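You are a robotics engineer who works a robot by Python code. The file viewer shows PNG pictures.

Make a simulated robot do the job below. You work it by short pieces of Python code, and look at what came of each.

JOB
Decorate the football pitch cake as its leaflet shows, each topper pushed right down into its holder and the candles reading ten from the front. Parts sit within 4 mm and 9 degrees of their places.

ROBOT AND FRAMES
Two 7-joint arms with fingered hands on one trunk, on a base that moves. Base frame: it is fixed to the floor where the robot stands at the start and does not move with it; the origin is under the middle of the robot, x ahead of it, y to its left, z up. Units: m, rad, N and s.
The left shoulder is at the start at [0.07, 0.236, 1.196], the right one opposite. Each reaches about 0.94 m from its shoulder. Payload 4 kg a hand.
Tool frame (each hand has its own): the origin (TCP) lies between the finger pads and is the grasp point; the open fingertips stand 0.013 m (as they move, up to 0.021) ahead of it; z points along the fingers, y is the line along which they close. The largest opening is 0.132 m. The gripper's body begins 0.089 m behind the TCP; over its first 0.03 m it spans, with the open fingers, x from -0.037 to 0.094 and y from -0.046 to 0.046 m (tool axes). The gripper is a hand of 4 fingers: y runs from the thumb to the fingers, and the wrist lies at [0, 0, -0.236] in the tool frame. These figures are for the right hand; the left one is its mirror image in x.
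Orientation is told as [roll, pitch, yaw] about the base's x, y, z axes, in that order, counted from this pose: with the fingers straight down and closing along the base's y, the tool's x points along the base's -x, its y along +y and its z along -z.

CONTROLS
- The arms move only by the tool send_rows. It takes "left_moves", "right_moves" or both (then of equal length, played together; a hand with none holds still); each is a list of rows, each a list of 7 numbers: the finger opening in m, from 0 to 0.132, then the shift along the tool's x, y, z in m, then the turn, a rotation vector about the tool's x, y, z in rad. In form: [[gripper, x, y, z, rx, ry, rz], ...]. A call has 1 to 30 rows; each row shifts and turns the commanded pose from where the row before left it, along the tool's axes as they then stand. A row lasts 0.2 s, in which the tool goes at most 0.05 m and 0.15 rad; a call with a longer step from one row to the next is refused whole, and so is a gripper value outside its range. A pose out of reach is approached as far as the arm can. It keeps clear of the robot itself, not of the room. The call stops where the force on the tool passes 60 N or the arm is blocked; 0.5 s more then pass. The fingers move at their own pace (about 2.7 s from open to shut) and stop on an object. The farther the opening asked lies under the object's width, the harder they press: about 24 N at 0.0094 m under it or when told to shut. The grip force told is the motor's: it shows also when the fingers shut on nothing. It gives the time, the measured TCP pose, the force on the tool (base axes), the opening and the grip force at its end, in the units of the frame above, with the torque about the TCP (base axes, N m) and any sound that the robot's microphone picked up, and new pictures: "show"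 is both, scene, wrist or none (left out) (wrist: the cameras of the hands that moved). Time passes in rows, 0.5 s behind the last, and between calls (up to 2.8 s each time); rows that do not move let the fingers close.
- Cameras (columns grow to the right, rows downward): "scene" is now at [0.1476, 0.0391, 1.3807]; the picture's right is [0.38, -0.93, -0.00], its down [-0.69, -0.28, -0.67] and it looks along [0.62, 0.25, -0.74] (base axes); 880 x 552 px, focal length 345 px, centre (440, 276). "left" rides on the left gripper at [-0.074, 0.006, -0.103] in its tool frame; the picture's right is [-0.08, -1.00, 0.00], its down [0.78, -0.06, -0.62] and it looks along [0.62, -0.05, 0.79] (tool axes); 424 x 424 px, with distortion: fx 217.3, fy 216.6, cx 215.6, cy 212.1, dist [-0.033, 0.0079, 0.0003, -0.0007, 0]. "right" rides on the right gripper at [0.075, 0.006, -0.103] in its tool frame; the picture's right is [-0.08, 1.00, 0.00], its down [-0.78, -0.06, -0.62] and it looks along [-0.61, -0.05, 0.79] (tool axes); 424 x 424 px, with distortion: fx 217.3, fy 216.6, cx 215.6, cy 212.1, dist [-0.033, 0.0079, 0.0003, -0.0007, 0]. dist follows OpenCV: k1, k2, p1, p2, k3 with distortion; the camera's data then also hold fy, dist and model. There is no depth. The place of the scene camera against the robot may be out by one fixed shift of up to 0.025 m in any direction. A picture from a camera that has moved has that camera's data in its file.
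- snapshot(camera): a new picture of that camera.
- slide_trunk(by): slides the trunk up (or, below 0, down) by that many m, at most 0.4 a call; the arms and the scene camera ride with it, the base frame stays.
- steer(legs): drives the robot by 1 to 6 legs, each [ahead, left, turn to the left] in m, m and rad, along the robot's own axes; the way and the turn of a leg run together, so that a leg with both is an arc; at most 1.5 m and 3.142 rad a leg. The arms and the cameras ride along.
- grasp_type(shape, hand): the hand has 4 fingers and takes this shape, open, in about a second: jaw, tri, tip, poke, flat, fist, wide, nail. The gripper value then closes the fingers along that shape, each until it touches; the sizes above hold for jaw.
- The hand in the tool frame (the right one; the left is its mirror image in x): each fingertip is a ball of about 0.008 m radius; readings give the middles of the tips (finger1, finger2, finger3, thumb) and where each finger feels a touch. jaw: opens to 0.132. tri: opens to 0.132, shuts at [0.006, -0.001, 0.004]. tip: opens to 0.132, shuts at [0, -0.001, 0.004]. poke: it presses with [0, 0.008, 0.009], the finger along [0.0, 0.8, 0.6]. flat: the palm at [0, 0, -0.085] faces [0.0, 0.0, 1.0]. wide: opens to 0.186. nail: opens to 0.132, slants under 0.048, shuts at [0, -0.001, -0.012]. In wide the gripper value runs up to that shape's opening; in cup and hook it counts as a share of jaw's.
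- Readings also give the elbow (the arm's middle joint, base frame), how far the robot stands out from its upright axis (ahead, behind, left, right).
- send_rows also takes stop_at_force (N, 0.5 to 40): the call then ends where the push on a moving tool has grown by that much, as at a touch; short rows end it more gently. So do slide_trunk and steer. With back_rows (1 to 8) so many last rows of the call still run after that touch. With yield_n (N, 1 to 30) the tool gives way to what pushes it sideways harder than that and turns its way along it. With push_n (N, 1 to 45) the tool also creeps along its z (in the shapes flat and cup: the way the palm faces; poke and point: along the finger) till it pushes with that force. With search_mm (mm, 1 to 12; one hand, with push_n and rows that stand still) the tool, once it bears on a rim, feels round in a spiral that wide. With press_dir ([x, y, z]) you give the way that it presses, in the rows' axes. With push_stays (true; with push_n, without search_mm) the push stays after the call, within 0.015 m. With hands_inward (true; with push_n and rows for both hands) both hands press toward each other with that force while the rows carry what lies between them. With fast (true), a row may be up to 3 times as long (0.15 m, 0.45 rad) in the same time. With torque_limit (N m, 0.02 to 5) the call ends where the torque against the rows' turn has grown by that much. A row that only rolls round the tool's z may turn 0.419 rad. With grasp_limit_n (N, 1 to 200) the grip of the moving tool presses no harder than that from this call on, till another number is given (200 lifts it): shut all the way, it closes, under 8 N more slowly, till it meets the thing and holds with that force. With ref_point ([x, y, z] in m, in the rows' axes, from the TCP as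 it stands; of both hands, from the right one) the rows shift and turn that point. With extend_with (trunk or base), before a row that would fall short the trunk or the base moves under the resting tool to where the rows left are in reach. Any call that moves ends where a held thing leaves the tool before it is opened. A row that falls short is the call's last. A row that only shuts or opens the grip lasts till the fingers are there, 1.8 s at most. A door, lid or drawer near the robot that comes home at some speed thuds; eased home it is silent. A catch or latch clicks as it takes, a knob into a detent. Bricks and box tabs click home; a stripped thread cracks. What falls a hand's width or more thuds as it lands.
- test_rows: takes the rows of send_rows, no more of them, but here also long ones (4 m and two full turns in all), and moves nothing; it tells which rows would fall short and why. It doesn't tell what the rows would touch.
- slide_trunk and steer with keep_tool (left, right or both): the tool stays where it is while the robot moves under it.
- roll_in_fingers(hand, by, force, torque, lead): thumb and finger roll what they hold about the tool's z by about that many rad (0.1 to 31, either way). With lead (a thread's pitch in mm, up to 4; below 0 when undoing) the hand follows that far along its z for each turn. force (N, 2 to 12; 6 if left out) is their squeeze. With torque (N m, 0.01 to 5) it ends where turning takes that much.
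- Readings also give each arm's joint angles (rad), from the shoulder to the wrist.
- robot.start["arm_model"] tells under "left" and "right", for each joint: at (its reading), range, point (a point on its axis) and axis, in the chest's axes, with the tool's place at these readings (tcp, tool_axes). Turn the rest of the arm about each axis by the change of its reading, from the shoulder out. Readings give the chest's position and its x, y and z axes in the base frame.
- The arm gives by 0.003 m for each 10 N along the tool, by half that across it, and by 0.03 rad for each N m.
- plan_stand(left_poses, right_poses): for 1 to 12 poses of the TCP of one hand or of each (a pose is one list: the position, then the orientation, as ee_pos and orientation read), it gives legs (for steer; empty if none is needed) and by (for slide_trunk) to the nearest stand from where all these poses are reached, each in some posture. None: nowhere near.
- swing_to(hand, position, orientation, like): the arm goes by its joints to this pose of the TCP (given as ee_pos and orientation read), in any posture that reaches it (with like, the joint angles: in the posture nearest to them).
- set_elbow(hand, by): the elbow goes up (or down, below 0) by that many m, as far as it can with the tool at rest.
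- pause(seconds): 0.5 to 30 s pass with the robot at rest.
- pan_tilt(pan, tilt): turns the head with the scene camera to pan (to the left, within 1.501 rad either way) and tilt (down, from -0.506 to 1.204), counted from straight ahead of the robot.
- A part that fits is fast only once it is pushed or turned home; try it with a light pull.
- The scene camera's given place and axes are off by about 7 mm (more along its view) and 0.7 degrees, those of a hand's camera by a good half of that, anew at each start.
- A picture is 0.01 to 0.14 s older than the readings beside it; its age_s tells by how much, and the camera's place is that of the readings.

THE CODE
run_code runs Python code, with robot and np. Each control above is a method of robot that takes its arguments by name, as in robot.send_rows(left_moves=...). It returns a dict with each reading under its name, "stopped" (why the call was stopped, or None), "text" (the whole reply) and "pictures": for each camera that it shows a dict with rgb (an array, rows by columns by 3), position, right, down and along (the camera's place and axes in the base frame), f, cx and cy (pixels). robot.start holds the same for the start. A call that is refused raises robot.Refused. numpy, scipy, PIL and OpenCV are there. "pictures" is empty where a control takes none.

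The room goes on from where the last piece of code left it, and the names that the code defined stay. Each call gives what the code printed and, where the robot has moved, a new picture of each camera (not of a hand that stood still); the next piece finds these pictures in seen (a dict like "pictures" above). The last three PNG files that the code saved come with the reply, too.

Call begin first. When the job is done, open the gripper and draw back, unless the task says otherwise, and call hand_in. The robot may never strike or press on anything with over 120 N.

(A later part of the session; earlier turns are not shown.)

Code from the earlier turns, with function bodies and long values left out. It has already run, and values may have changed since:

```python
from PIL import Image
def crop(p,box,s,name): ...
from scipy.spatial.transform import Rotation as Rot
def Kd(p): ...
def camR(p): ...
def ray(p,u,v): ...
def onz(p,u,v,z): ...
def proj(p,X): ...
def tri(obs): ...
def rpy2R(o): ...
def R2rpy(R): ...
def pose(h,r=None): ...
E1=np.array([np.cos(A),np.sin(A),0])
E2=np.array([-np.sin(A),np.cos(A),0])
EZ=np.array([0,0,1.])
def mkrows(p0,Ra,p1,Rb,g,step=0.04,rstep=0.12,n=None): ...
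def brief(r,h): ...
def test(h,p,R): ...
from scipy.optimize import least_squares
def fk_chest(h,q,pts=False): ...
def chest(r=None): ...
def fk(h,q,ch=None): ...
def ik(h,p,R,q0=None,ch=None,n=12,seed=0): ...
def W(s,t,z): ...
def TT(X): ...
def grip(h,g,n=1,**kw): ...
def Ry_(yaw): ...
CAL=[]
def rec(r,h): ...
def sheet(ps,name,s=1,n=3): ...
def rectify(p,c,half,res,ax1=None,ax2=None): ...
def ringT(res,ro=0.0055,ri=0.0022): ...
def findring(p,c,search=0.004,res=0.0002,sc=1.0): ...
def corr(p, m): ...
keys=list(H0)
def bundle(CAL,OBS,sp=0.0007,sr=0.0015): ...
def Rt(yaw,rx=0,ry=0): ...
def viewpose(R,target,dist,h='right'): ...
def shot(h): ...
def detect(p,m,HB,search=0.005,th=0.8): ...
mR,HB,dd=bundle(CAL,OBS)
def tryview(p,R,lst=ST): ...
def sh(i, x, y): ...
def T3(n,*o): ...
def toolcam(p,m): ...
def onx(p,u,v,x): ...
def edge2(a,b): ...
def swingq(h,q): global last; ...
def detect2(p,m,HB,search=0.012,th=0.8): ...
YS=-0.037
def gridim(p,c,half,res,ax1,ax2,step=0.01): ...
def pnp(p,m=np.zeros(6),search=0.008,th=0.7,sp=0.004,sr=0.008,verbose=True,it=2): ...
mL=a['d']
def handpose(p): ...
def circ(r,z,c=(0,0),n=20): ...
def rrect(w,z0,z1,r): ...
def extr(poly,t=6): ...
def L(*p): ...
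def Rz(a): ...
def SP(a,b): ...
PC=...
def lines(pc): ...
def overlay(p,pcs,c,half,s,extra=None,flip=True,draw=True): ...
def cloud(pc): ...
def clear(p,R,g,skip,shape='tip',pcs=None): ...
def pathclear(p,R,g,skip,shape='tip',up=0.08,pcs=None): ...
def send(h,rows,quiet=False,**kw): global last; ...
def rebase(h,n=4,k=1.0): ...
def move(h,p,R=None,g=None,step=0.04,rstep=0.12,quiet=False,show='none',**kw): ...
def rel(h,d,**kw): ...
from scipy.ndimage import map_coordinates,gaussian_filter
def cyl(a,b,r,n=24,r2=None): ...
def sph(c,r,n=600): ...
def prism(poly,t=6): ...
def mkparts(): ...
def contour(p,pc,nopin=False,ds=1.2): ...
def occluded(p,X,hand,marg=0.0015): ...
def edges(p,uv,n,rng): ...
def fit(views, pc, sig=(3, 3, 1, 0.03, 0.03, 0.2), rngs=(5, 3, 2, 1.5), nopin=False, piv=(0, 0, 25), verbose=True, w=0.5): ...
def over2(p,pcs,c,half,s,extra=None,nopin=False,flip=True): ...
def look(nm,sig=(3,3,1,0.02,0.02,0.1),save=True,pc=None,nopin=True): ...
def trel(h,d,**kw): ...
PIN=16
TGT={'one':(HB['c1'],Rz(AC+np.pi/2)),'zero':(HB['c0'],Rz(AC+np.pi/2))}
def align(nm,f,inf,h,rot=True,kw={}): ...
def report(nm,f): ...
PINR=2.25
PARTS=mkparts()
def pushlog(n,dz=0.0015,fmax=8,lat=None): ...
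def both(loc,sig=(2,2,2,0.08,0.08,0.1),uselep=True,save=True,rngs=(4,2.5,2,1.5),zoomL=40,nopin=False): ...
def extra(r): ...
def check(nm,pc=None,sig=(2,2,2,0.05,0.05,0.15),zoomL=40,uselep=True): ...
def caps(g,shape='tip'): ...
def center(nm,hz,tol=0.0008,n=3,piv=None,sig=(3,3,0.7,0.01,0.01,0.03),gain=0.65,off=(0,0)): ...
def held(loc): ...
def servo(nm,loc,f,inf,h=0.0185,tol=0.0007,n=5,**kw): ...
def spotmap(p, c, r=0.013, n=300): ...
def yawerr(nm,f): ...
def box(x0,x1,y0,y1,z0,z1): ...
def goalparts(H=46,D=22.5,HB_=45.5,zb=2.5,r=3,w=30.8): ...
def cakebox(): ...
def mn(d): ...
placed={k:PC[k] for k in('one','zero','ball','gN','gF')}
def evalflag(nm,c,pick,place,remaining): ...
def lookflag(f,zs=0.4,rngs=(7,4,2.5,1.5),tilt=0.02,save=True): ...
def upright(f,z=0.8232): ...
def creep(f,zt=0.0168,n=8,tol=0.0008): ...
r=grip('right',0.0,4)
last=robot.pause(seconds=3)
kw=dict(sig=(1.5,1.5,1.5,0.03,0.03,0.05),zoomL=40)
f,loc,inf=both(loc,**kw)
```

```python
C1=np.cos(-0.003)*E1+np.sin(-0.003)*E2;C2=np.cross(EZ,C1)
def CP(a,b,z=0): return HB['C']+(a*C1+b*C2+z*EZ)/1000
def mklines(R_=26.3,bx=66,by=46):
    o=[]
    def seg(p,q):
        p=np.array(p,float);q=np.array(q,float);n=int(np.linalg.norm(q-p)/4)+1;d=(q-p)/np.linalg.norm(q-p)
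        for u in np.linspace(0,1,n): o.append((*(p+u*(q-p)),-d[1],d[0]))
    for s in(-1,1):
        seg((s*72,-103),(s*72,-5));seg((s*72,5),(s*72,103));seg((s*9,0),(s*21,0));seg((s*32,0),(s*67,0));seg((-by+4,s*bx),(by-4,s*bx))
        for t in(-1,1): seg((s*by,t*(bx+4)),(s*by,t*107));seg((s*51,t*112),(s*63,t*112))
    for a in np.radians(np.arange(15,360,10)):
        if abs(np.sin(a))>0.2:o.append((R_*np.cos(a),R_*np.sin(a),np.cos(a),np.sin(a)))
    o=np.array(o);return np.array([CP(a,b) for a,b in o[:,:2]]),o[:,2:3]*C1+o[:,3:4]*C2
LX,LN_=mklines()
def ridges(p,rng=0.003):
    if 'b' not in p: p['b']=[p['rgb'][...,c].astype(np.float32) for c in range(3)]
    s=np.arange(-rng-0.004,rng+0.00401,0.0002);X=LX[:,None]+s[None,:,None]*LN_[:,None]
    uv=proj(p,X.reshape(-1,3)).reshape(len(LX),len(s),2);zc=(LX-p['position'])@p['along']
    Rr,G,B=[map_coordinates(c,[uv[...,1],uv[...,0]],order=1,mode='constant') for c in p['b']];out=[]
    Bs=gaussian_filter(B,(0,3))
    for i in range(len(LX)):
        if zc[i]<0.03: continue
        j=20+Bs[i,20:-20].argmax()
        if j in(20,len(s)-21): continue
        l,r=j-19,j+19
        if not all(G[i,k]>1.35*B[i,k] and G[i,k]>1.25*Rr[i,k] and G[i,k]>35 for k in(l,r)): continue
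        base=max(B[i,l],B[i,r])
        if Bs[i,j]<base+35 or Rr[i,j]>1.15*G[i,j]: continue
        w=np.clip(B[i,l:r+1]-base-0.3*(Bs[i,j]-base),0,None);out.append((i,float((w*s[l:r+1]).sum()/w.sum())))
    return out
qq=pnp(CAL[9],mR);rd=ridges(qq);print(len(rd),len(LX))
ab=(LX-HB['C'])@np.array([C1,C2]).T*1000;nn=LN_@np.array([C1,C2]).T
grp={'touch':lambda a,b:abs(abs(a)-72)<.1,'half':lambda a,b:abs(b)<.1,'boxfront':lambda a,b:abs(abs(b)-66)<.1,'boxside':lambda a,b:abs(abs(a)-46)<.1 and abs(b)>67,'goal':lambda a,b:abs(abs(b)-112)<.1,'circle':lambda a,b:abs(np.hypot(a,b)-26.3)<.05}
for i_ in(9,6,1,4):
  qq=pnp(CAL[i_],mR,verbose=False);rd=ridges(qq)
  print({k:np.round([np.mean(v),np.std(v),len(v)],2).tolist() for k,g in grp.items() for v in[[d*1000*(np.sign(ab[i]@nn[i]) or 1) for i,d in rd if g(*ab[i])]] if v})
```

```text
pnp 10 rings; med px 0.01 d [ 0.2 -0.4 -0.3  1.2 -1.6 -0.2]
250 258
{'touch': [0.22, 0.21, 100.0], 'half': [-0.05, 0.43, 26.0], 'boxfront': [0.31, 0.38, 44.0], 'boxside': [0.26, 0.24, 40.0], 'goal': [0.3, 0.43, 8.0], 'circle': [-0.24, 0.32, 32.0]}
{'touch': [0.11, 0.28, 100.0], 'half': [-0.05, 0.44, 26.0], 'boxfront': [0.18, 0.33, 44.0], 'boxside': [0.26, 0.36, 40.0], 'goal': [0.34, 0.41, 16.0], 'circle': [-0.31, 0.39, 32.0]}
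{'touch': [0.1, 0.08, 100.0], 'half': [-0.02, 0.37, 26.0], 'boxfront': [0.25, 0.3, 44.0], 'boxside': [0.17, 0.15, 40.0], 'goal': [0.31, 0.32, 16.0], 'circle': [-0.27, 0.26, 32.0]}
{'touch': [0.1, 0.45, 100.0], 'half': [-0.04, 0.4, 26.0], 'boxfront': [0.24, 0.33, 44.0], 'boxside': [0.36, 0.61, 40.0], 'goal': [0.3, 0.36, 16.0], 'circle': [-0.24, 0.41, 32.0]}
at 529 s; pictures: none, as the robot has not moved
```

```python
best=None
for zl in(-0.5,0,0.5,1.0):
    LX,LN_=mklines(R_=26);LX=LX+zl/1000*EZ
    v=np.std([d for i_ in(0,2,4) for i,d in ridges(pnp(CAL[i_],mR,verbose=False))])*1000;print(zl,round(v,3))
    if best is None or v<best[0]: best=(v,zl)
LX,LN_=mklines(R_=26);LX=LX+best[1]/1000*EZ
_pnp=pnp
def pnp(p,m=np.zeros(6),search=0.006,th=0.75,sp=0.004,sr=0.008,verbose=True,it=2):
    pc=corr(p,m);d=np.zeros(6)
    for it_ in range(3):
        q=corr(pc,d);ob=[]
        for k in keys:
            if (HB[k]-q['position'])@q['along']<0.03: continue
            uv,s_,Xp=findring(q,HB[k],search=search if it_==0 else 0.0025,res=0.0003 if it_==0 else 0.0002)
            if s_>th: ob.append((k,uv))
        rd=ridges(q,0.004 if it_==0 else 0.0025);idx=[i for i,_ in rd]
        if len(rd):
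            X=LX[idx];e=proj(q,X+np.array([x for _,x in rd])[:,None]*LN_[idx]);tn=proj(q,X+0.001*np.cross(EZ,LN_[idx]))-proj(q,X);tn/=np.linalg.norm(tn,axis=1)[:,None];n=np.c_[-tn[:,1],tn[:,0]]
        def f(d):
            c=corr(pc,d);r=[(proj(c,HB[k])[0]-uv)/0.15 for k,uv in ob]
            if len(rd): r.append(((proj(c,X)-e)*n).sum(1)/0.5)
            return np.concatenate(r+[d[:3]/sp,d[3:]/sr])
        s=least_squares(f,d,x_scale=0.001,loss='soft_l1' if it_==0 else 'cauchy');d=s.x
    if verbose: print('pnp',len(ob),'rings',len(rd),'line pts; d',(d*1000).round(1))
    out=corr(pc,d);out['d']=d;return out
pnp(inf['p'],mR,sp=0.001,sr=0.003);pnp(robot.snapshot(camera='left')['pictures']['left'],mL)
f,loc,inf=both(loc,**kw);report('f1',f)
print(clear(inf['tp']-0.03*EZ,inf['R'],0.024,['f1']))
align('f1',f,inf,0.023)
f,loc,inf=both(loc,**kw);report('f1',f)
f,loc,inf=servo('f1',loc,f,inf,h=0.0185,**kw)
print(clear(inf['tp']-0.0185*EZ,inf['R'],0.024,['f1']))
```

```text
-0.5 0.577
0 0.38
0.5 0.315
1.0 0.443
pnp 1 rings 60 line pts; d [ 0.3 -0.3  0.4  1.1 -0.2  0.5]
pnp 2 rings 154 line pts; d [ 0.7  0.9  1.3  1.7 -2.   2. ]
flag n [177, 114] medres [0.17, 0.17] shift [ 0.05 -0.11  0.22] rot deg [ 0.1  0.2 -0.1] sd [0.08 0.09 0.1 ] [0.1 0.1 0.3] bias [ 0.08 -0.12]
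 hand vis-read [ 0.7  0.7 -0.1]  in tool: base [-0.9  0.8 16.7] up [ 0.026  0.024 -0.999] yaw -140.1
 >> tip-hole [-0.5  2.4 13.4] base-hole [-0.5  1.9 29.4] rot err deg [ 1.8 -0.1  1.2]
{'gN': 4.6}
 move by [ 0.5 -1.4 -6.4] rot deg [-1.8  0.1 -1.2]
right t 529.8 stz [ 0.6461 -0.029   0.8942] err mm [ 0.1  1.4 -1.4] mrad [ 0. -0.  4.] F [0.1, 0.2, -0.3] gap 0.0087 gf 7.0 stop None
flag n [172, 107] medres [0.17, 0.18] shift [0.12 0.12 0.04] rot deg [ 0.2 -0.2  0.1] sd [0.09 0.09 0.1 ] [0.1 0.1 0.3] bias [ 0.11 -0.15]
 hand vis-read [1.1 0.5 1.1]  in tool: base [-0.9  0.5 16.7] up [ 0.026  0.03  -0.999] yaw -140.3
 >> tip-hole [0.3 0.8 6.7] base-hole [ 0.3  0.7 22.7] rot err deg [ 0.3 -0.2  0.5]
flag n [189, 108] medres [0.32, 0.23] shift [-0.12 -0.52 -0.02] rot deg [-0.3  0.3 -1.8] sd [0.1  0.1  0.11] [0.2 0.2 0.3] bias [-0.45 -0.16]
 hand vis-read [ 0.8  1.7 -0.8]  in tool: base [-0.6  1.1 16.7] up [ 0.025  0.023 -1.   ] yaw -138.5
 >> tip-hole [ 0.1 -1.2  3. ] base-hole [ 0.1 -1.2 19. ] rot err deg [ 0.   0.  -1.3]
flag n [172, 106] medres [0.17, 0.08] shift [0.28 0.32 0.29] rot deg [ 0.3 -0.3  1.4] sd [0.08 0.09 0.1 ] [0.1 0.1 0.3] bias [ 0.03 -0.17]
 hand vis-read [ 0.9  0.9 -0.8]  in tool: base [-0.7  0.5 16.4] up [ 0.026  0.031 -0.999] yaw -139.9
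 >> tip-hole [-0.1  1.   3. ] base-hole [-0.2  0.9 19. ] rot err deg [ 0.3 -0.2  0.2]
flag n [175, 109] medres [0.17, 0.2] shift [-0.38 -0.06 -0.1 ] rot deg [ 0.1 -0.3  0.3] sd [0.09 0.09 0.1 ] [0.1 0.2 0.3] bias [ 0.15 -0.23]
 hand vis-read [ 0.8  0.9 -0.7]  in tool: base [-0.8  0.7 16.5] up [ 0.024  0.037 -0.999] yaw -140.2
 >> tip-hole [-0.3  1.1  3. ] base-hole [-0.5  1.  19. ] rot err deg [ 0.5 -0.6  0.5]
flag n [186, 112] medres [0.29, 0.24] shift [-0.46 -0.14 -0.54] rot deg [-0.2  0.4 -1.5] sd [0.1  0.1  0.11] [0.1 0.2 0.4] bias [-0.32 -0.18]
 hand vis-read [1.5 0.6 0.2]  in tool: base [-1.   1.3 17. ] up [ 0.025  0.03  -1.   ] yaw -138.7
 >> tip-hole [-0.1 -1.   2. ] base-hole [-0.1 -1.1 18. ] rot err deg [ 0.3 -0.3 -1. ]
flag n [180, 110] medres [0.35, 0.56] shift [ 0.06 -0.22  0.22] rot deg [-0.1 -0.  -0.7] sd [0.11 0.11 0.11] [0.2 0.2 0.4] bias [-0.46 -0.23]
 hand vis-read [1.2 0.9 0.1]  in tool: base [-0.8  1.5 16.8] up [ 0.023  0.028 -1.   ] yaw -138.0
 >> tip-hole [ 0.  -0.4  1.9] base-hole [-0.1 -0.5 17.9] rot err deg [ 0.1 -0.2 -1.8]
{'gN': 4.5}
at 536 s; pictures: scene, right, a.png, b.png
```

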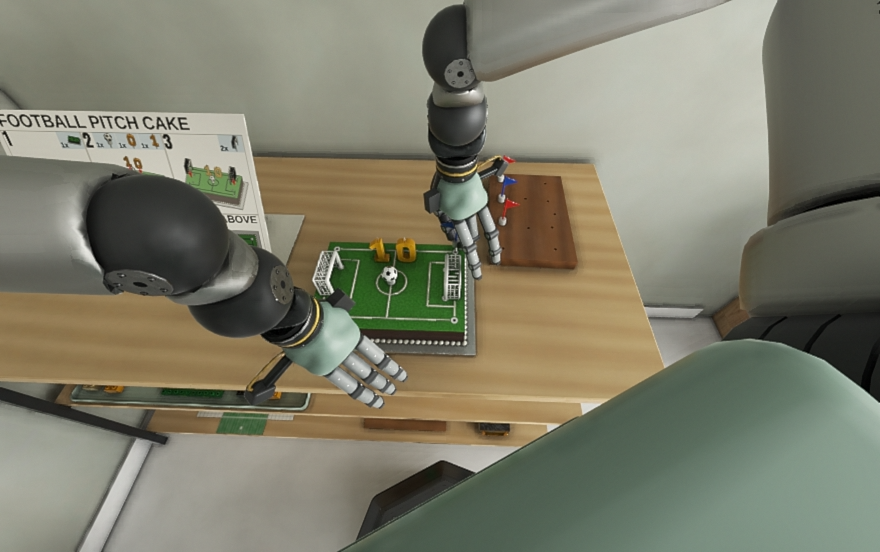

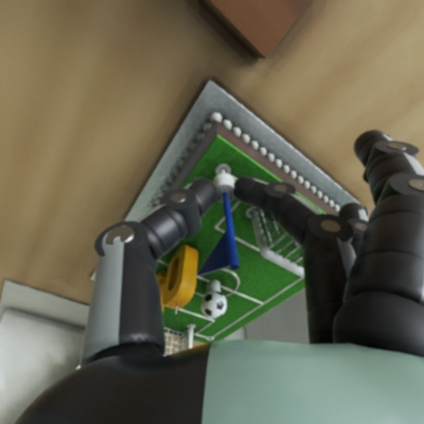

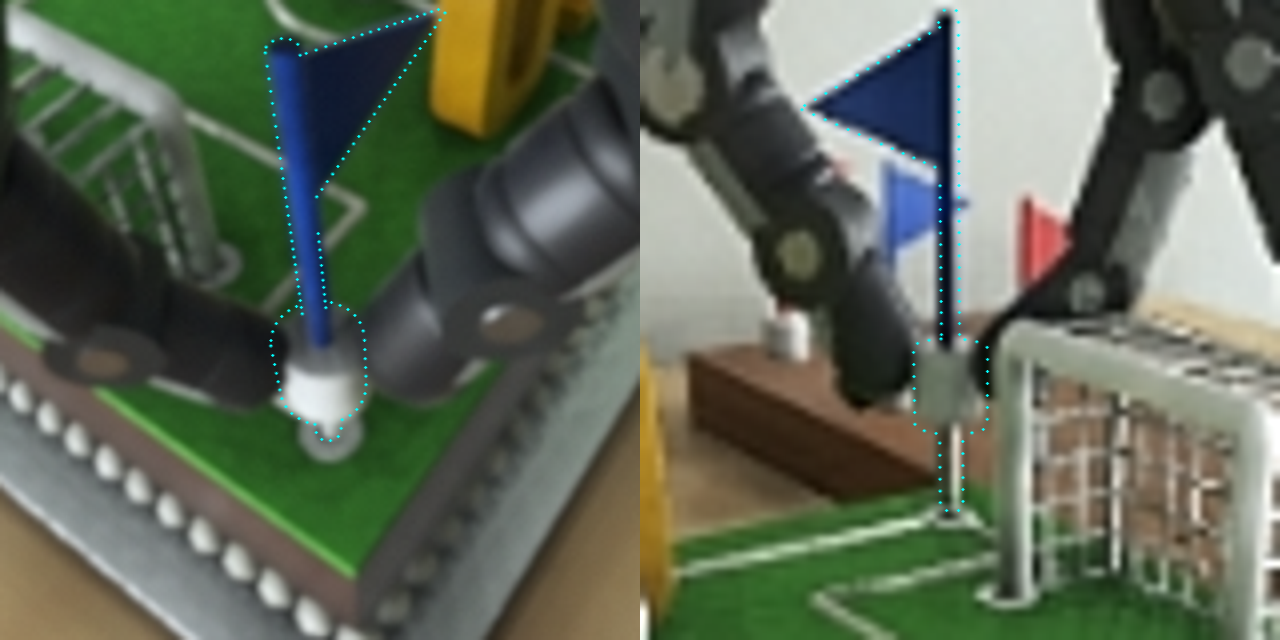

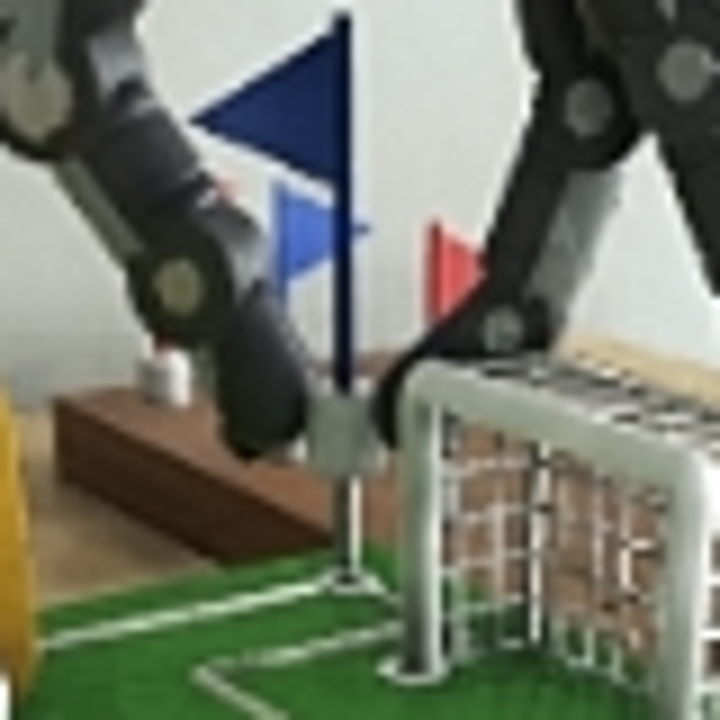

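```python
def insert(nm,loc,first=0.008,second=0.007,lat=(0,0),fmax=3.5):
    r=rel('right',W(lat[0],lat[1],-first),step=0.0007,stop_at_force=2.5)
    f,loc,inf=both(loc,nopin=True,**kw);report(nm,f);print(last['right_mean force'],last.get('right_touch'))
    if not r['stopped'] and np.linalg.norm(last['right_mean force'])<1.5 and (f[1]-TGT[nm][0])[2]<0.013:
        e=TGT[nm][0]-f[1];r=rel('right',[e[0]*0.4,e[1]*0.4,-second],step=0.001,stop_at_force=3)
        pushlog(7,dz=0.0011,fmax=fmax);print(last.get('right_touch'))
        f,loc,inf=both(loc,nopin=True,**kw);report(nm,f)
    return f,loc,inf
f,loc,inf=insert('f1',loc)
```

```text
right t 538.5 stz [ 0.646  -0.0308  0.884 ] err mm [-0.1  0.   0.5] mrad [ 0. -0.  4.] F [-0.1, -0.2, 1.0] gap 0.0086 gf 6.9 stop None
flag n [176, 95] medres [0.23, 0.72] shift [ 0.38 -0.24 -0.16] rot deg [ 1.   0.9 -0.7] sd [0.09 0.1  0.11] [0.1 0.2 0.4] bias [-0.48 -0.16]
 hand vis-read [ 1.6  1.  -0.5]  in tool: base [-1.   1.3 17. ] up [ 0.047  0.028 -0.999] yaw -137.3
 >> tip-hole [ 0.1 -0.5 -5.7] base-hole [ 0.3 -0.8 10.3] rot err deg [ 1.1  0.6 -2.5]
[-0.6, 0.12, -0.09] [None, [-0.0002, 0.0066, 0.005], None, [0.0004, -0.007, 0.0034]]
right t 540.8 stz [ 0.6466 -0.0303  0.8754] err mm [ 0.7  0.2 -1.1] mrad [ 0. -0.  4.] F [0.0, 1.8, -0.5] gap 0.0086 gf 7.1 stop None
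 cmd z 0.8754 z 0.8755 F [0.2 0.3 0.1] gf 7.5 None []
 cmd z 0.8743 z 0.8729 F [ 0.1  0.9 -0.3] gf 7.1 None []
 cmd z 0.8732 z 0.8729 F [-0.4  1.   0.2] gf 7.6 None []
 cmd z 0.8721 z 0.8715 F [-0.1  0.8 -0.1] gf 7.3 None []
 cmd z 0.8710 z 0.8712 F [-0.2 -0.2  1.5] gf 7.3 None []
 cmd z 0.8699 z 0.8705 F [ 0.4 -0.5  2.1] gf 6.2 None []
 cmd z 0.8688 z 0.8713 F [-0.2  0.1  4.3] gf 7.0 None []
[None, [0.0006, 0.0065, 0.0046], None, [-0.0004, -0.0079, 0.0058]]
flag n [191, 93] medres [0.25, 0.23] shift [ 0.07 -0.23  0.98] rot deg [-0.3 -0.1  0.6] sd [0.08 0.1  0.11] [0.2 0.2 0.4] bias [-0.51 -0.15]
 hand vis-read [ 2.2  1.5 -0.7]  in tool: base [-0.6  1.5 16. ] up [ 0.043  0.025 -0.999] yaw -137.9
 >> tip-hole [ -0.6  -0.3 -17.4] base-hole [-0.4 -0.5 -1.4] rot err deg [ 0.9  0.7 -1.9]
at 549 s; pictures: scene, right, a.png, b.png
```

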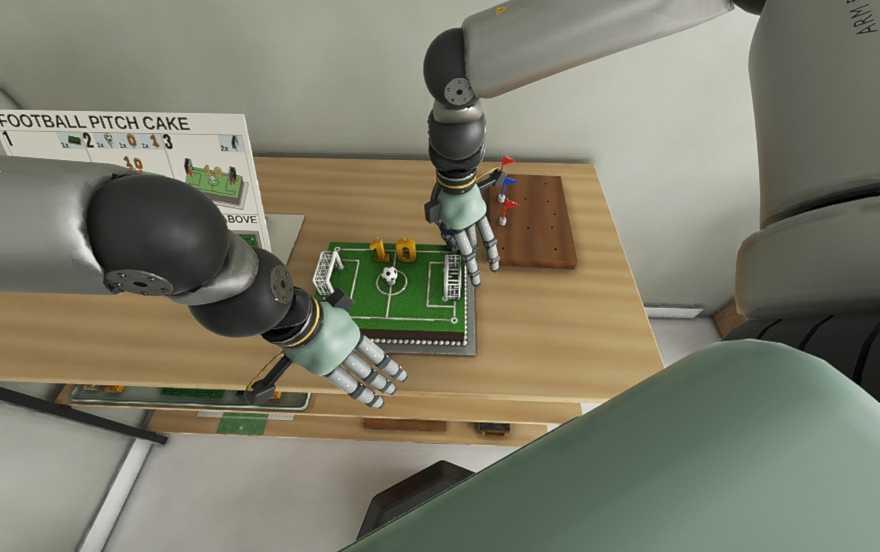

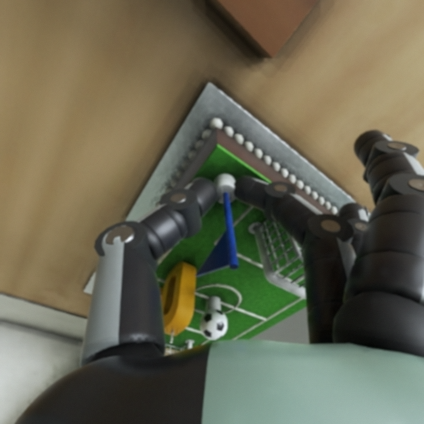

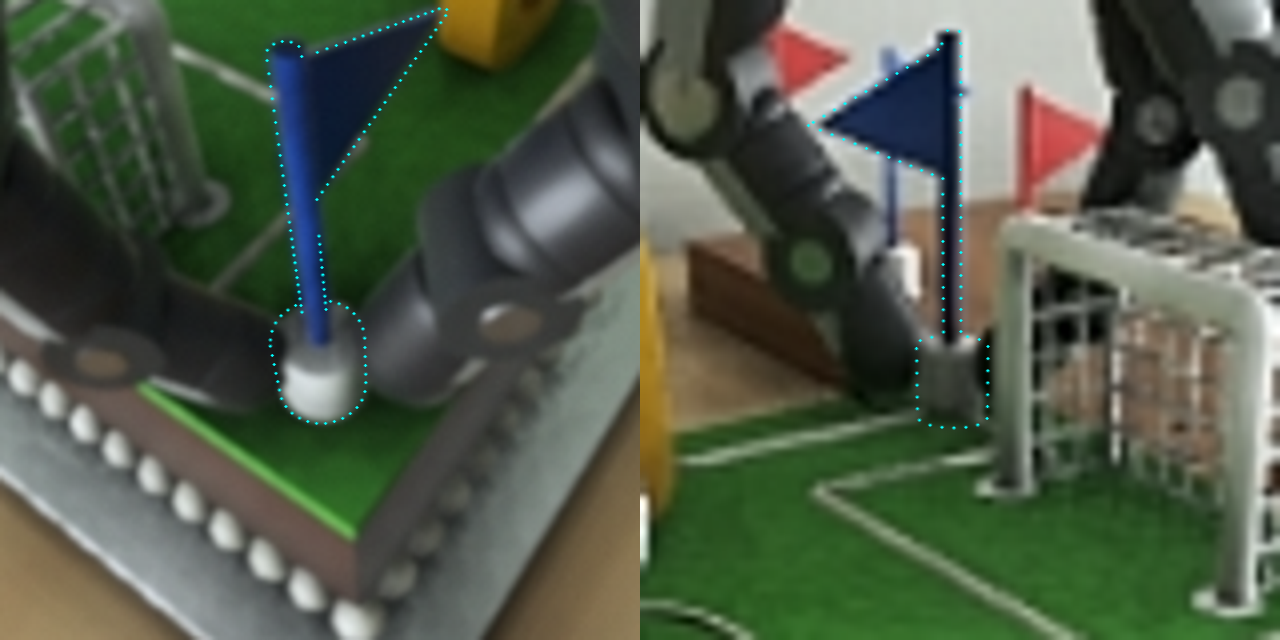

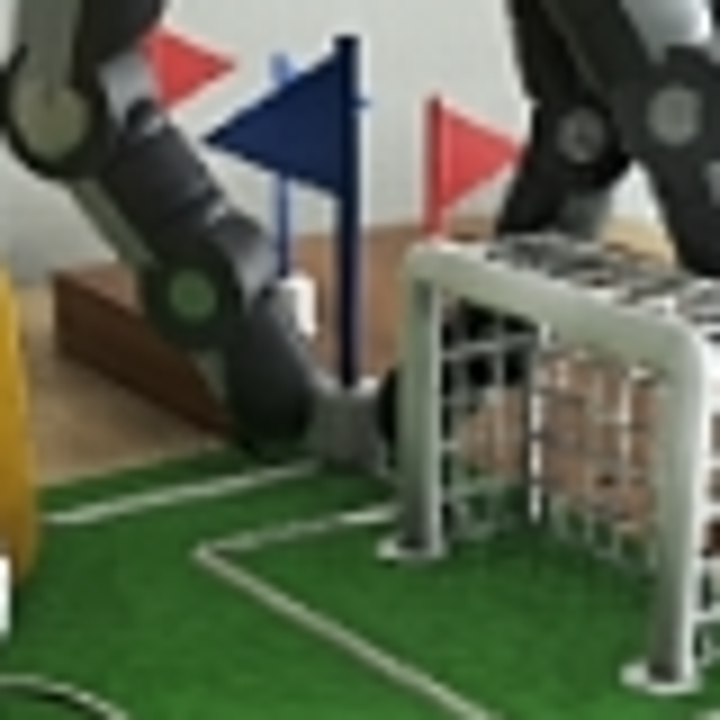

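```python
def release(nm,loc):
    for i in range(5):
        pushlog(1,dz=-0.0011,fmax=20)
        if last['right_mean force'][2]<0.8: break
    grip('right',0.024,1);grip('right',0.024,2,quiet=True)
    f,loc,inf=both(loc,nopin=True,save=False,**kw);report(nm,f)
    c=loc[1]+loc[2]@np.array([0,0,0.012])
    pcs={k:v for k,v in PC.items() if k!=nm};pcs['self']=['pen',f[1],f[2]];print(pathclear(inf['tp'],inf['R'],0.024,[],pcs=pcs,up=0.075))
    rel('right',[0,0,0.02],step=0.003);rel('right',[0,0,0.06],step=0.006)
    return check(nm,pc=f,sig=(1.5,1.5,1.5,0.03,0.03,0.15))
f=release('f1',loc)
```

```text
cmd z 0.8699 z 0.8715 F [-0.2 -0.1  3.2] gf 6.5 None []
 cmd z 0.8710 z 0.8709 F [0.6 0.9 0.7] gf 7.1 None []
right t 552.9 stz [ 0.6461 -0.0317  0.8709] err mm [ 0.1 -1.2 -0.1] mrad [ 2. -2.  4.] F [0.0, 0.4, 0.4] gap 0.0247 gf 0.1 stop None
flag n [217, 111] medres [0.2, 0.31] shift [ 0.03  1.38 -0.54] rot deg [-0.  -0.   1.4] sd [0.08 0.08 0.1 ] [0.1 0.1 0.3] bias [-0.   -0.08]
 hand vis-read [0.6 1.3 0.4]  in tool: base [-1.6  0.6 16.5] up [ 0.042  0.025 -0.999] yaw -139.3
 >> tip-hole [ -0.8  -0.2 -17.4] base-hole [-0.6 -0.4 -1.4] rot err deg [ 0.9  0.6 -0.6]
{'gN': 5.1, 'self': 6.7}
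right t 555.9 stz [ 0.6447 -0.0318  0.8903] err mm [-1.2 -1.3 -0.7] mrad [ 0. -0.  4.] F [-0.8, -0.2, -0.3] gap 0.0236 gf 0.2 stop None
right t 558.7 stz [ 0.6456 -0.0301  0.9522] err mm [-0.3  0.4  1.2] mrad [ 0. -0.  4.] F [0.0, -0.1, 0.0] gap 0.0236 gf 0.1 stop None
flag n [106, 108] medres [0.23, 0.19] shift [0.21 0.58 0.3 ] rot deg [-1.  -0.5 -1.2] sd [0.14 0.11 0.13] [0.3 0.4 1.1] bias [ 0.06 -0.21]
 >> tip-hole [ -0.2  -0.3 -17.1] base-hole [-0.2 -0.3 -1.1] rot err deg [-0.1  0.1 -1.9]
at 559 s; pictures: scene, right, a.png
```

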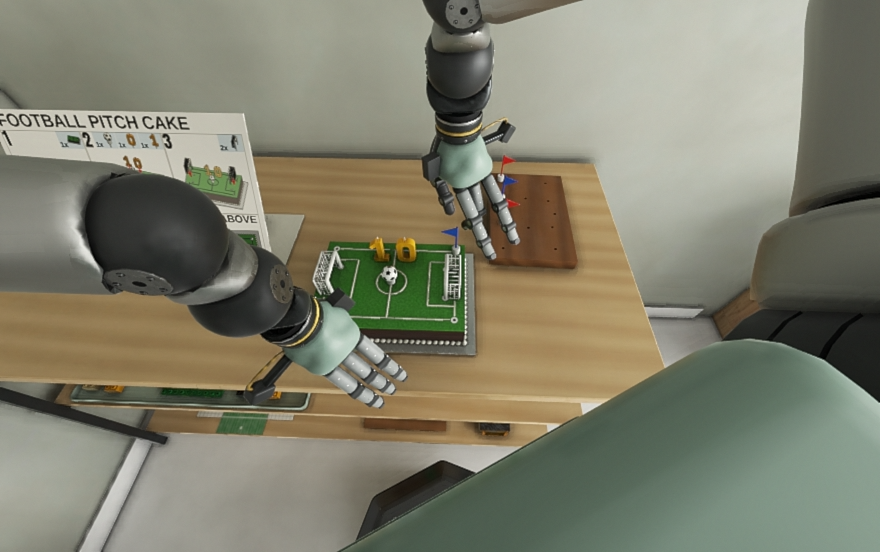

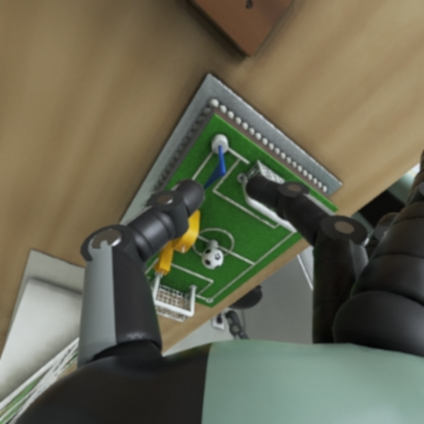

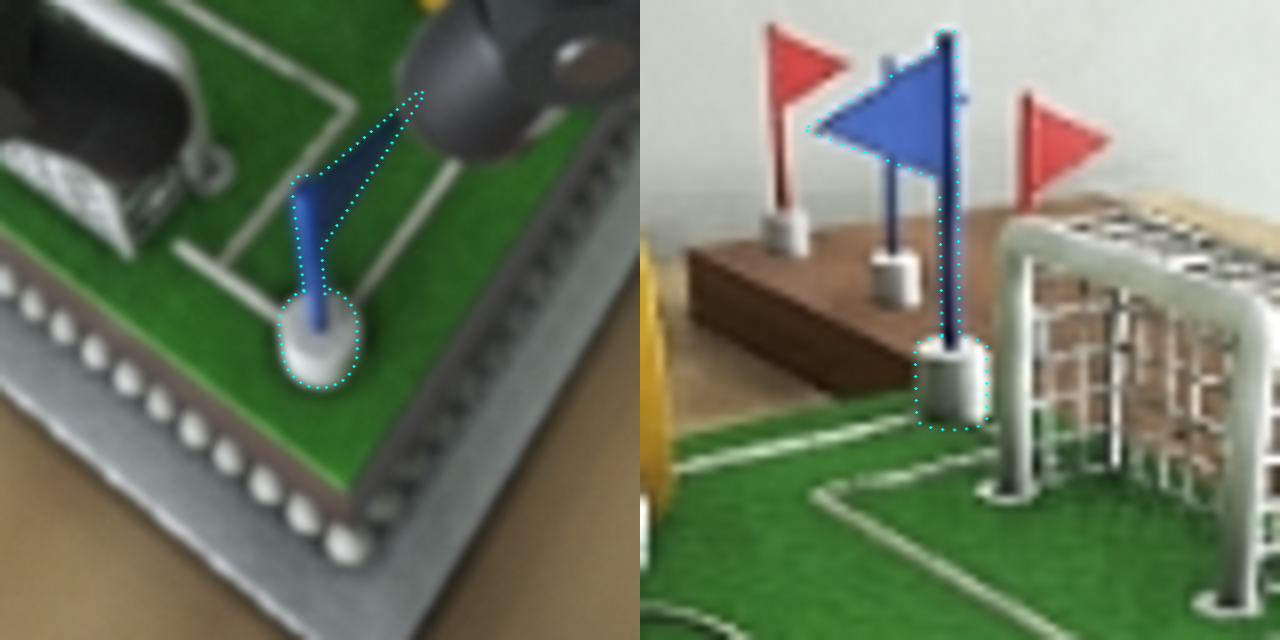

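```python
placed['f1']=PC['f1'];evalflag('f3','NR',50,230,['f2','f3','f4'])
def approachflag(nm,pick):
    R=Ry_(YS+np.radians(pick))
    move('right',PC[nm][1]+0.16*EZ,R)
    move('right',PC[nm][1]+0.094*EZ,step=0.012);rebase('right',2);print(last['right_joint angles'],last['right_finger_gap'])
    f,loc,p=lookflag(PC[nm],zs=0.7)
    trel('right',[loc[1][0]*0.6,loc[1][1]*0.6,0.004],step=0.002)
    trel('right',[0,0,loc[1][2]-0.004-0.024],step=0.005,stop_at_force=3)
    f,loc,p=lookflag(upright(f))
    trel('right',[loc[1][0]*0.5,loc[1][1]*0.5,loc[1][2]-0.019],step=0.001)
    return creep(f)
rel('right',[0,0,0.04])
f,loc,p=approachflag('f3',50)
```

```text
f3 NR 50 230 {'f2': 9.5, 'self': 5.8} {'gN': 5.5, 'self': 5.9} [array([ 1.24, -1.22,  0.1 ]), array([ 2.39, -1.15, -1.91])]
right t 560.1 stz [ 0.6454 -0.0291  0.9931] err mm [-0.6  1.5  2.1] mrad [ 2. -2.  4.] F [0.4, 0.1, 0.8] gap 0.0236 gf 0.0 stop None
right t 562.9 stz [ 0.826  -0.1331  0.9844] err mm [ 2.4 -0.8  1.4] mrad [-4.  3. -2.] F [-0.5, 0.3, 0.7] gap 0.0236 gf 0.0 stop None
right t 564.6 stz [ 0.825  -0.1329  0.9181] err mm [ 1.5 -0.6  1.1] mrad [-3.  1. -2.] F [0.4, -0.9, 0.0] gap 0.0236 gf 0.2 stop None
[2.03, 0.759, -2.311, 1.299, -1.26, 0.421, 0.129] 0.0236
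 z 0.9182 in tool: base mm [-0.7  2.2 95.2] up [ 0.014 -0.005 -1.   ] yaw -40.2 F [-0.44, 0.4, 0.02] touch None
right t 566.1 stz [ 0.8236 -0.1319  0.9156] err mm [-1.2 -0.   1.4] mrad [ 1. -1. -0.] F [0.7, -0.1, 0.5] gap 0.0236 gf 0.0 stop None
right t 569.4 stz [ 0.8238 -0.132   0.8475] err mm [-0.9  0.1  0.5] mrad [ 2.  1. -0.] F [0.1, -0.4, 0.0] gap 0.0236 gf 0.2 stop None
 z 0.8477 in tool: base mm [ 0.3  0.1 24.8] up [ 0.018  0.    -1.   ] yaw -40.7 F [-0.02, 0.01, 0.08] touch None
right t 571.3 stz [ 0.8234 -0.1318  0.8404] err mm [-1.1  0.4 -0.8] mrad [ 1. -1. -0.] F [0.4, 0.0, 0.3] gap 0.0236 gf 0.1 stop None
 z 0.8406 in tool: base mm [-0.6 -0.8 17.5] up [ 0.009 -0.002 -1.   ] yaw -40.8 F [-0.26, -0.09, -0.21] touch None
at 572 s; pictures: scene, right, a.png
```

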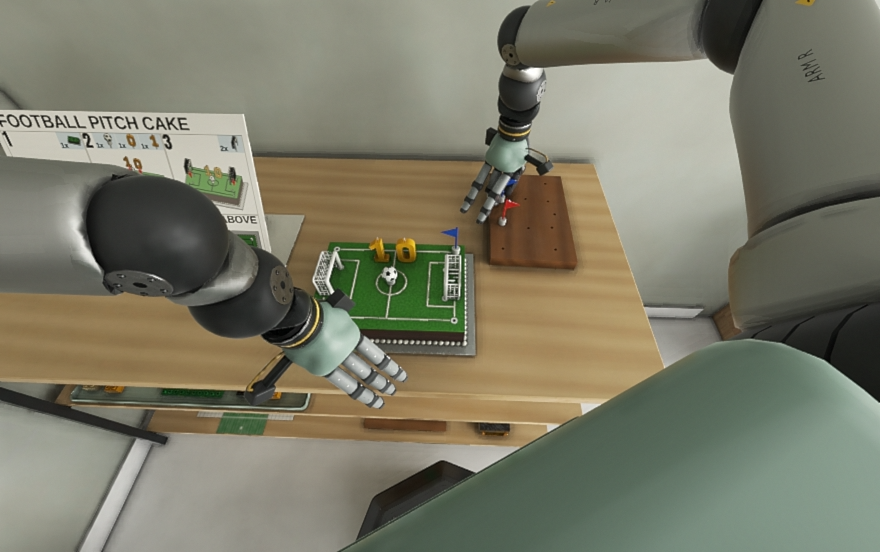

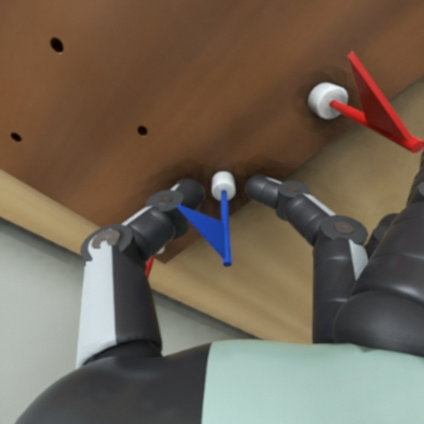

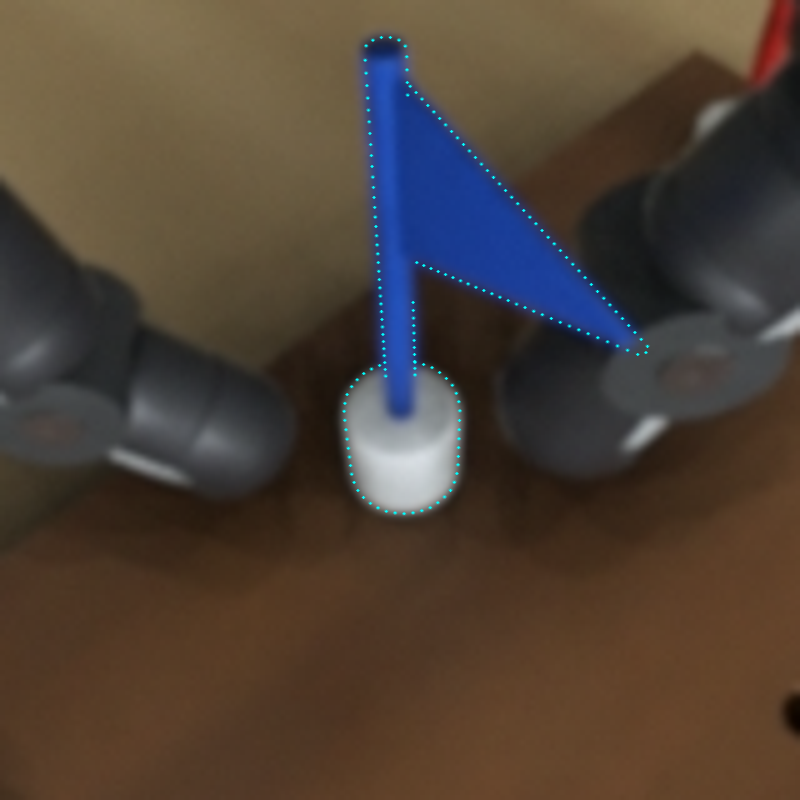

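```python
def grabflag(f):
    global last
    r=grip('right',0.0,1,grasp_limit_n=7);r=grip('right',0.0,4);print(r['right_fingertips'])
    f,loc,p=lookflag(f,tilt=0.08,rngs=(9,6,3,2,1.5))
    rel('right',[0,0,0.008],step=0.002)
    f,loc,p=lookflag(held(loc),tilt=0.05)
    last=robot.pause(seconds=2)
    return lookflag(held(loc),tilt=0.05)
f,loc,p=grabflag(f)
```

```text
right t 573.3 stz [ 0.8234 -0.1317  0.8406] err mm [-1.1  0.5 -0.6] mrad [ 1. -1. -0.] F [-0.3, -0.4, 0.9] gap 0.01 gf 6.6 stop None
right t 574.3 stz [ 0.8234 -0.1317  0.8406] err mm [-1.1  0.5 -0.6] mrad [ 1. -1. -0.] F [-0.4, 0.6, -0.6] gap 0.0104 gf 7.0 stop None
[[0.0232, 0.0787, 0.0039], [-0.0004, 0.0119, 0.0046], [-0.0228, 0.0814, 0.0031], [0.0006, -0.0145, 0.0033]]
 z 0.8406 in tool: base mm [-0.5 -1.2 17.2] up [ 0.006  0.021 -1.   ] yaw -43.1 F [0.04, 0.12, -0.15] touch [None, [-0.0005, 0.0068, 0.0047], None, [-0.0001, -0.0069, 0.0037]]
right t 576.1 stz [ 0.824  -0.1312  0.8504] err mm [-0.6  1.   1.2] mrad [ 1. -1. -0.] F [0.2, -0.1, 0.4] gap 0.0104 gf 7.2 stop None
 z 0.8501 in tool: base mm [ 1.   0.9 17.2] up [ 0.021  0.022 -1.   ] yaw -43.5 F [0.23, 0.11, -0.01] touch [None, [-0.0007, 0.0061, 0.0052], None, [0.0002, -0.0067, 0.0035]]
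 z 0.8501 in tool: base mm [ 0.9  1.  17.5] up [ 0.019  0.023 -1.   ] yaw -43.4 F [-0.44, -0.24, -0.42] touch [None, [-0.0004, 0.0069, 0.0045], None, [0.0001, -0.0075, 0.0038]]
at 579 s; pictures: scene, right, a.png
```

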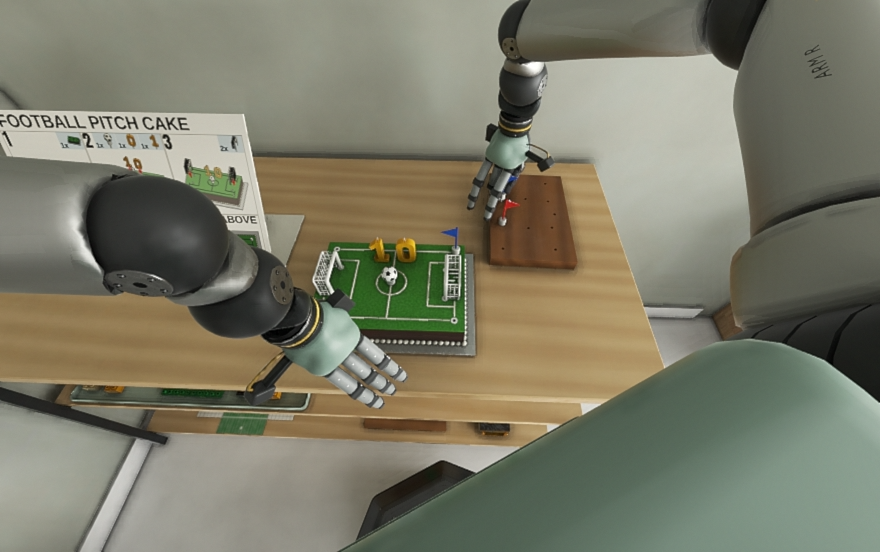

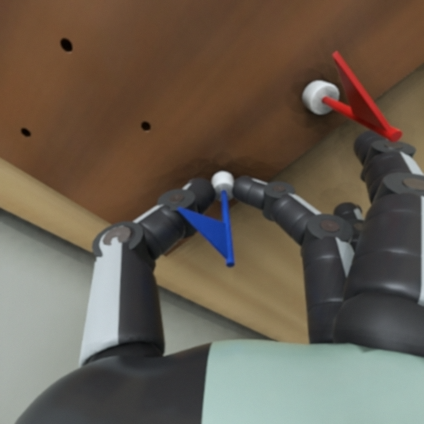

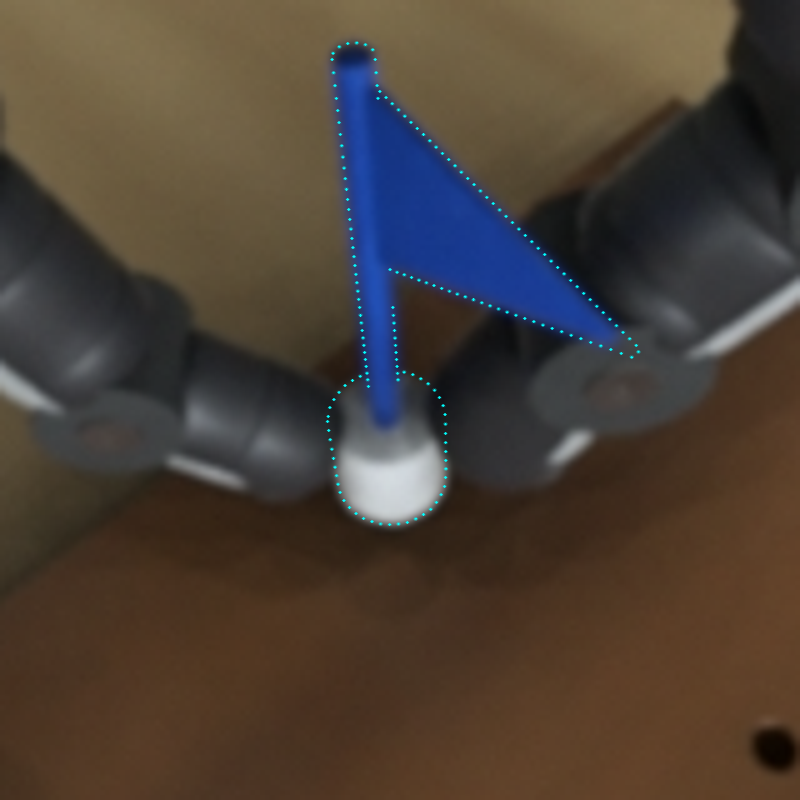

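```python
r=rel('right',[0,0,0.016],step=0.002)
f,loc,p=lookflag(held(loc),tilt=0.05)
```

```text
right t 581.5 stz [ 0.8242 -0.1309  0.8652] err mm [-0.4  1.3 -0. ] mrad [ 1. -1. -0.] F [0.3, 0.1, 0.4] gap 0.0104 gf 7.3 stop None
 z 0.8652 in tool: base mm [-0.1 -0.8 17.4] up [ 0.012  0.023 -1.   ] yaw -43.2 F [0.04, -0.09, -0.33] touch [None, [0.0004, 0.0064, 0.0043], None, [0.0002, -0.0072, 0.0038]]
at 582 s; pictures: scene, right, a.png
```

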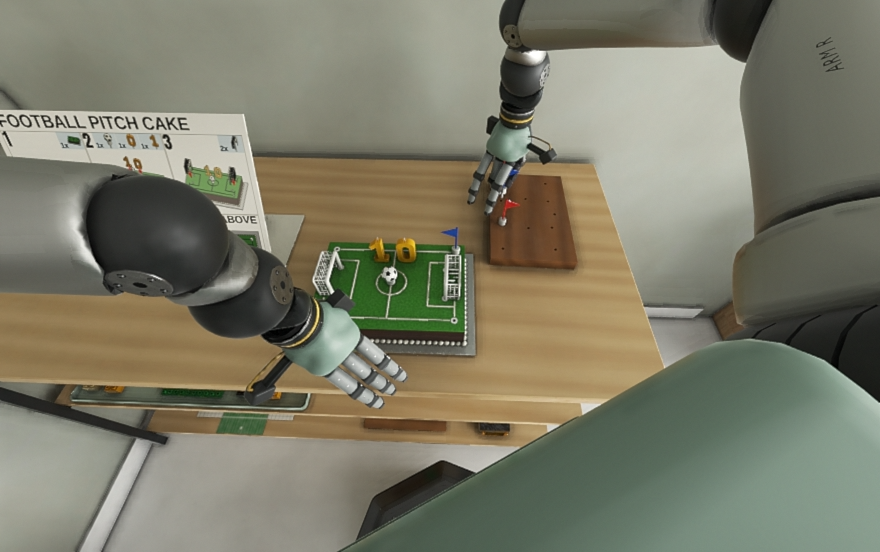

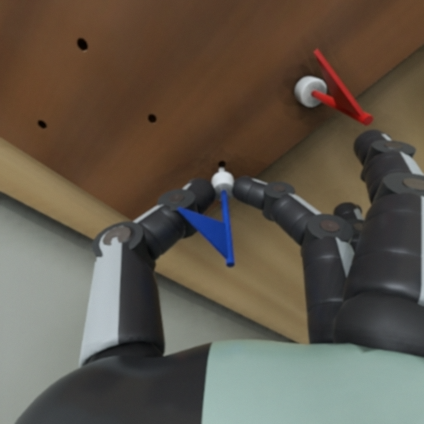

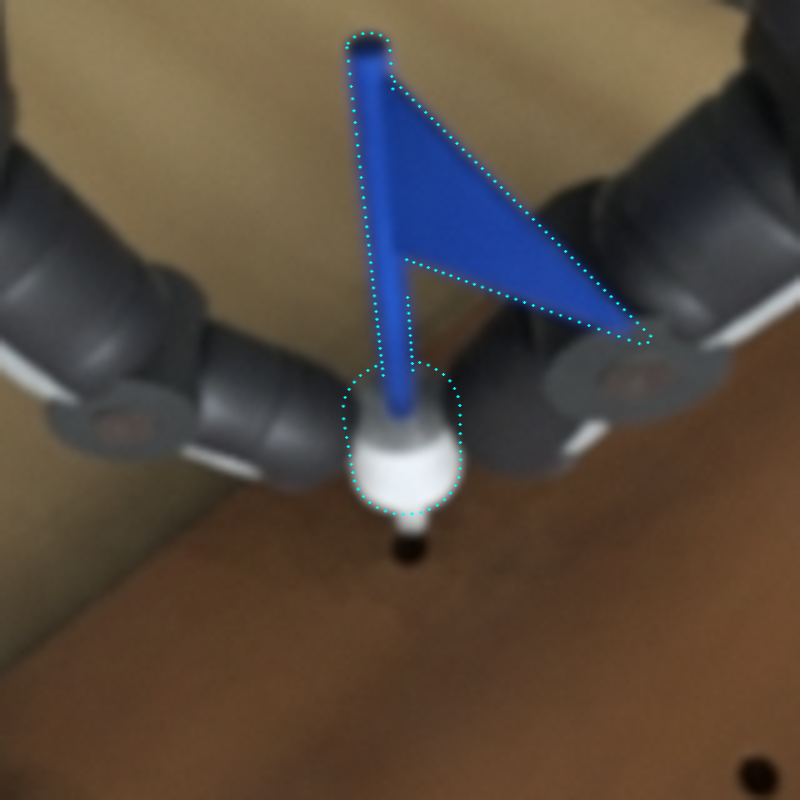

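```python
r=rel('right',[0,0,0.04],step=0.008)
r=rel('right',[0,0,0.09],step=0.02)
f,loc,p=lookflag(held(loc),tilt=0.05)
print(last['right_joint angles'])
tb,tR=TGT['f3']
Rp=tR@loc[2].T
print(TT(tb),np.degrees(Rot.from_matrix(Rp@Ry_(np.radians(227)).T).as_rotvec()).round(1))
mid=W(0.66,-0.10,0.995)
test('right',mid,Ry_(np.radians(140)))
```

```text
right t 583.7 stz [ 0.8243 -0.1315  0.9062] err mm [-0.3  0.7  1. ] mrad [ 1. -1. -0.] F [0.8, -0.9, 0.2] gap 0.0104 gf 6.9 stop None
right t 585.1 stz [ 0.8227 -0.1305  0.9957] err mm [-1.8  1.7  0.5] mrad [ 2. -2. -0.] F [-0.2, 0.1, -0.1] gap 0.0104 gf 6.8 stop None
 z 0.9932 in tool: base mm [ 0.5 -1.3 15.2] up [ 0.013  0.024 -1.   ] yaw -42.7 F [-0.51, 0.02, 0.14] touch [None, [-0.0002, 0.0051, 0.0049], None, [0.0001, -0.0076, 0.0037]]
[2.15, 0.73, -2.299, 1.267, -1.4, 0.49, 0.07]
[ 0.5016 -0.0292  0.8561] [ 0.2 -1.5  0.2]
every row is in reach
right fingertips at the last pose, as now bent (base frame): [[0.649, 0.064, 0.993], [0.648, 0.133, 0.992], [0.605, 0.078, 0.994], [0.657, 0.159, 0.994]]
at 586 s; pictures: scene, right, a.png
```

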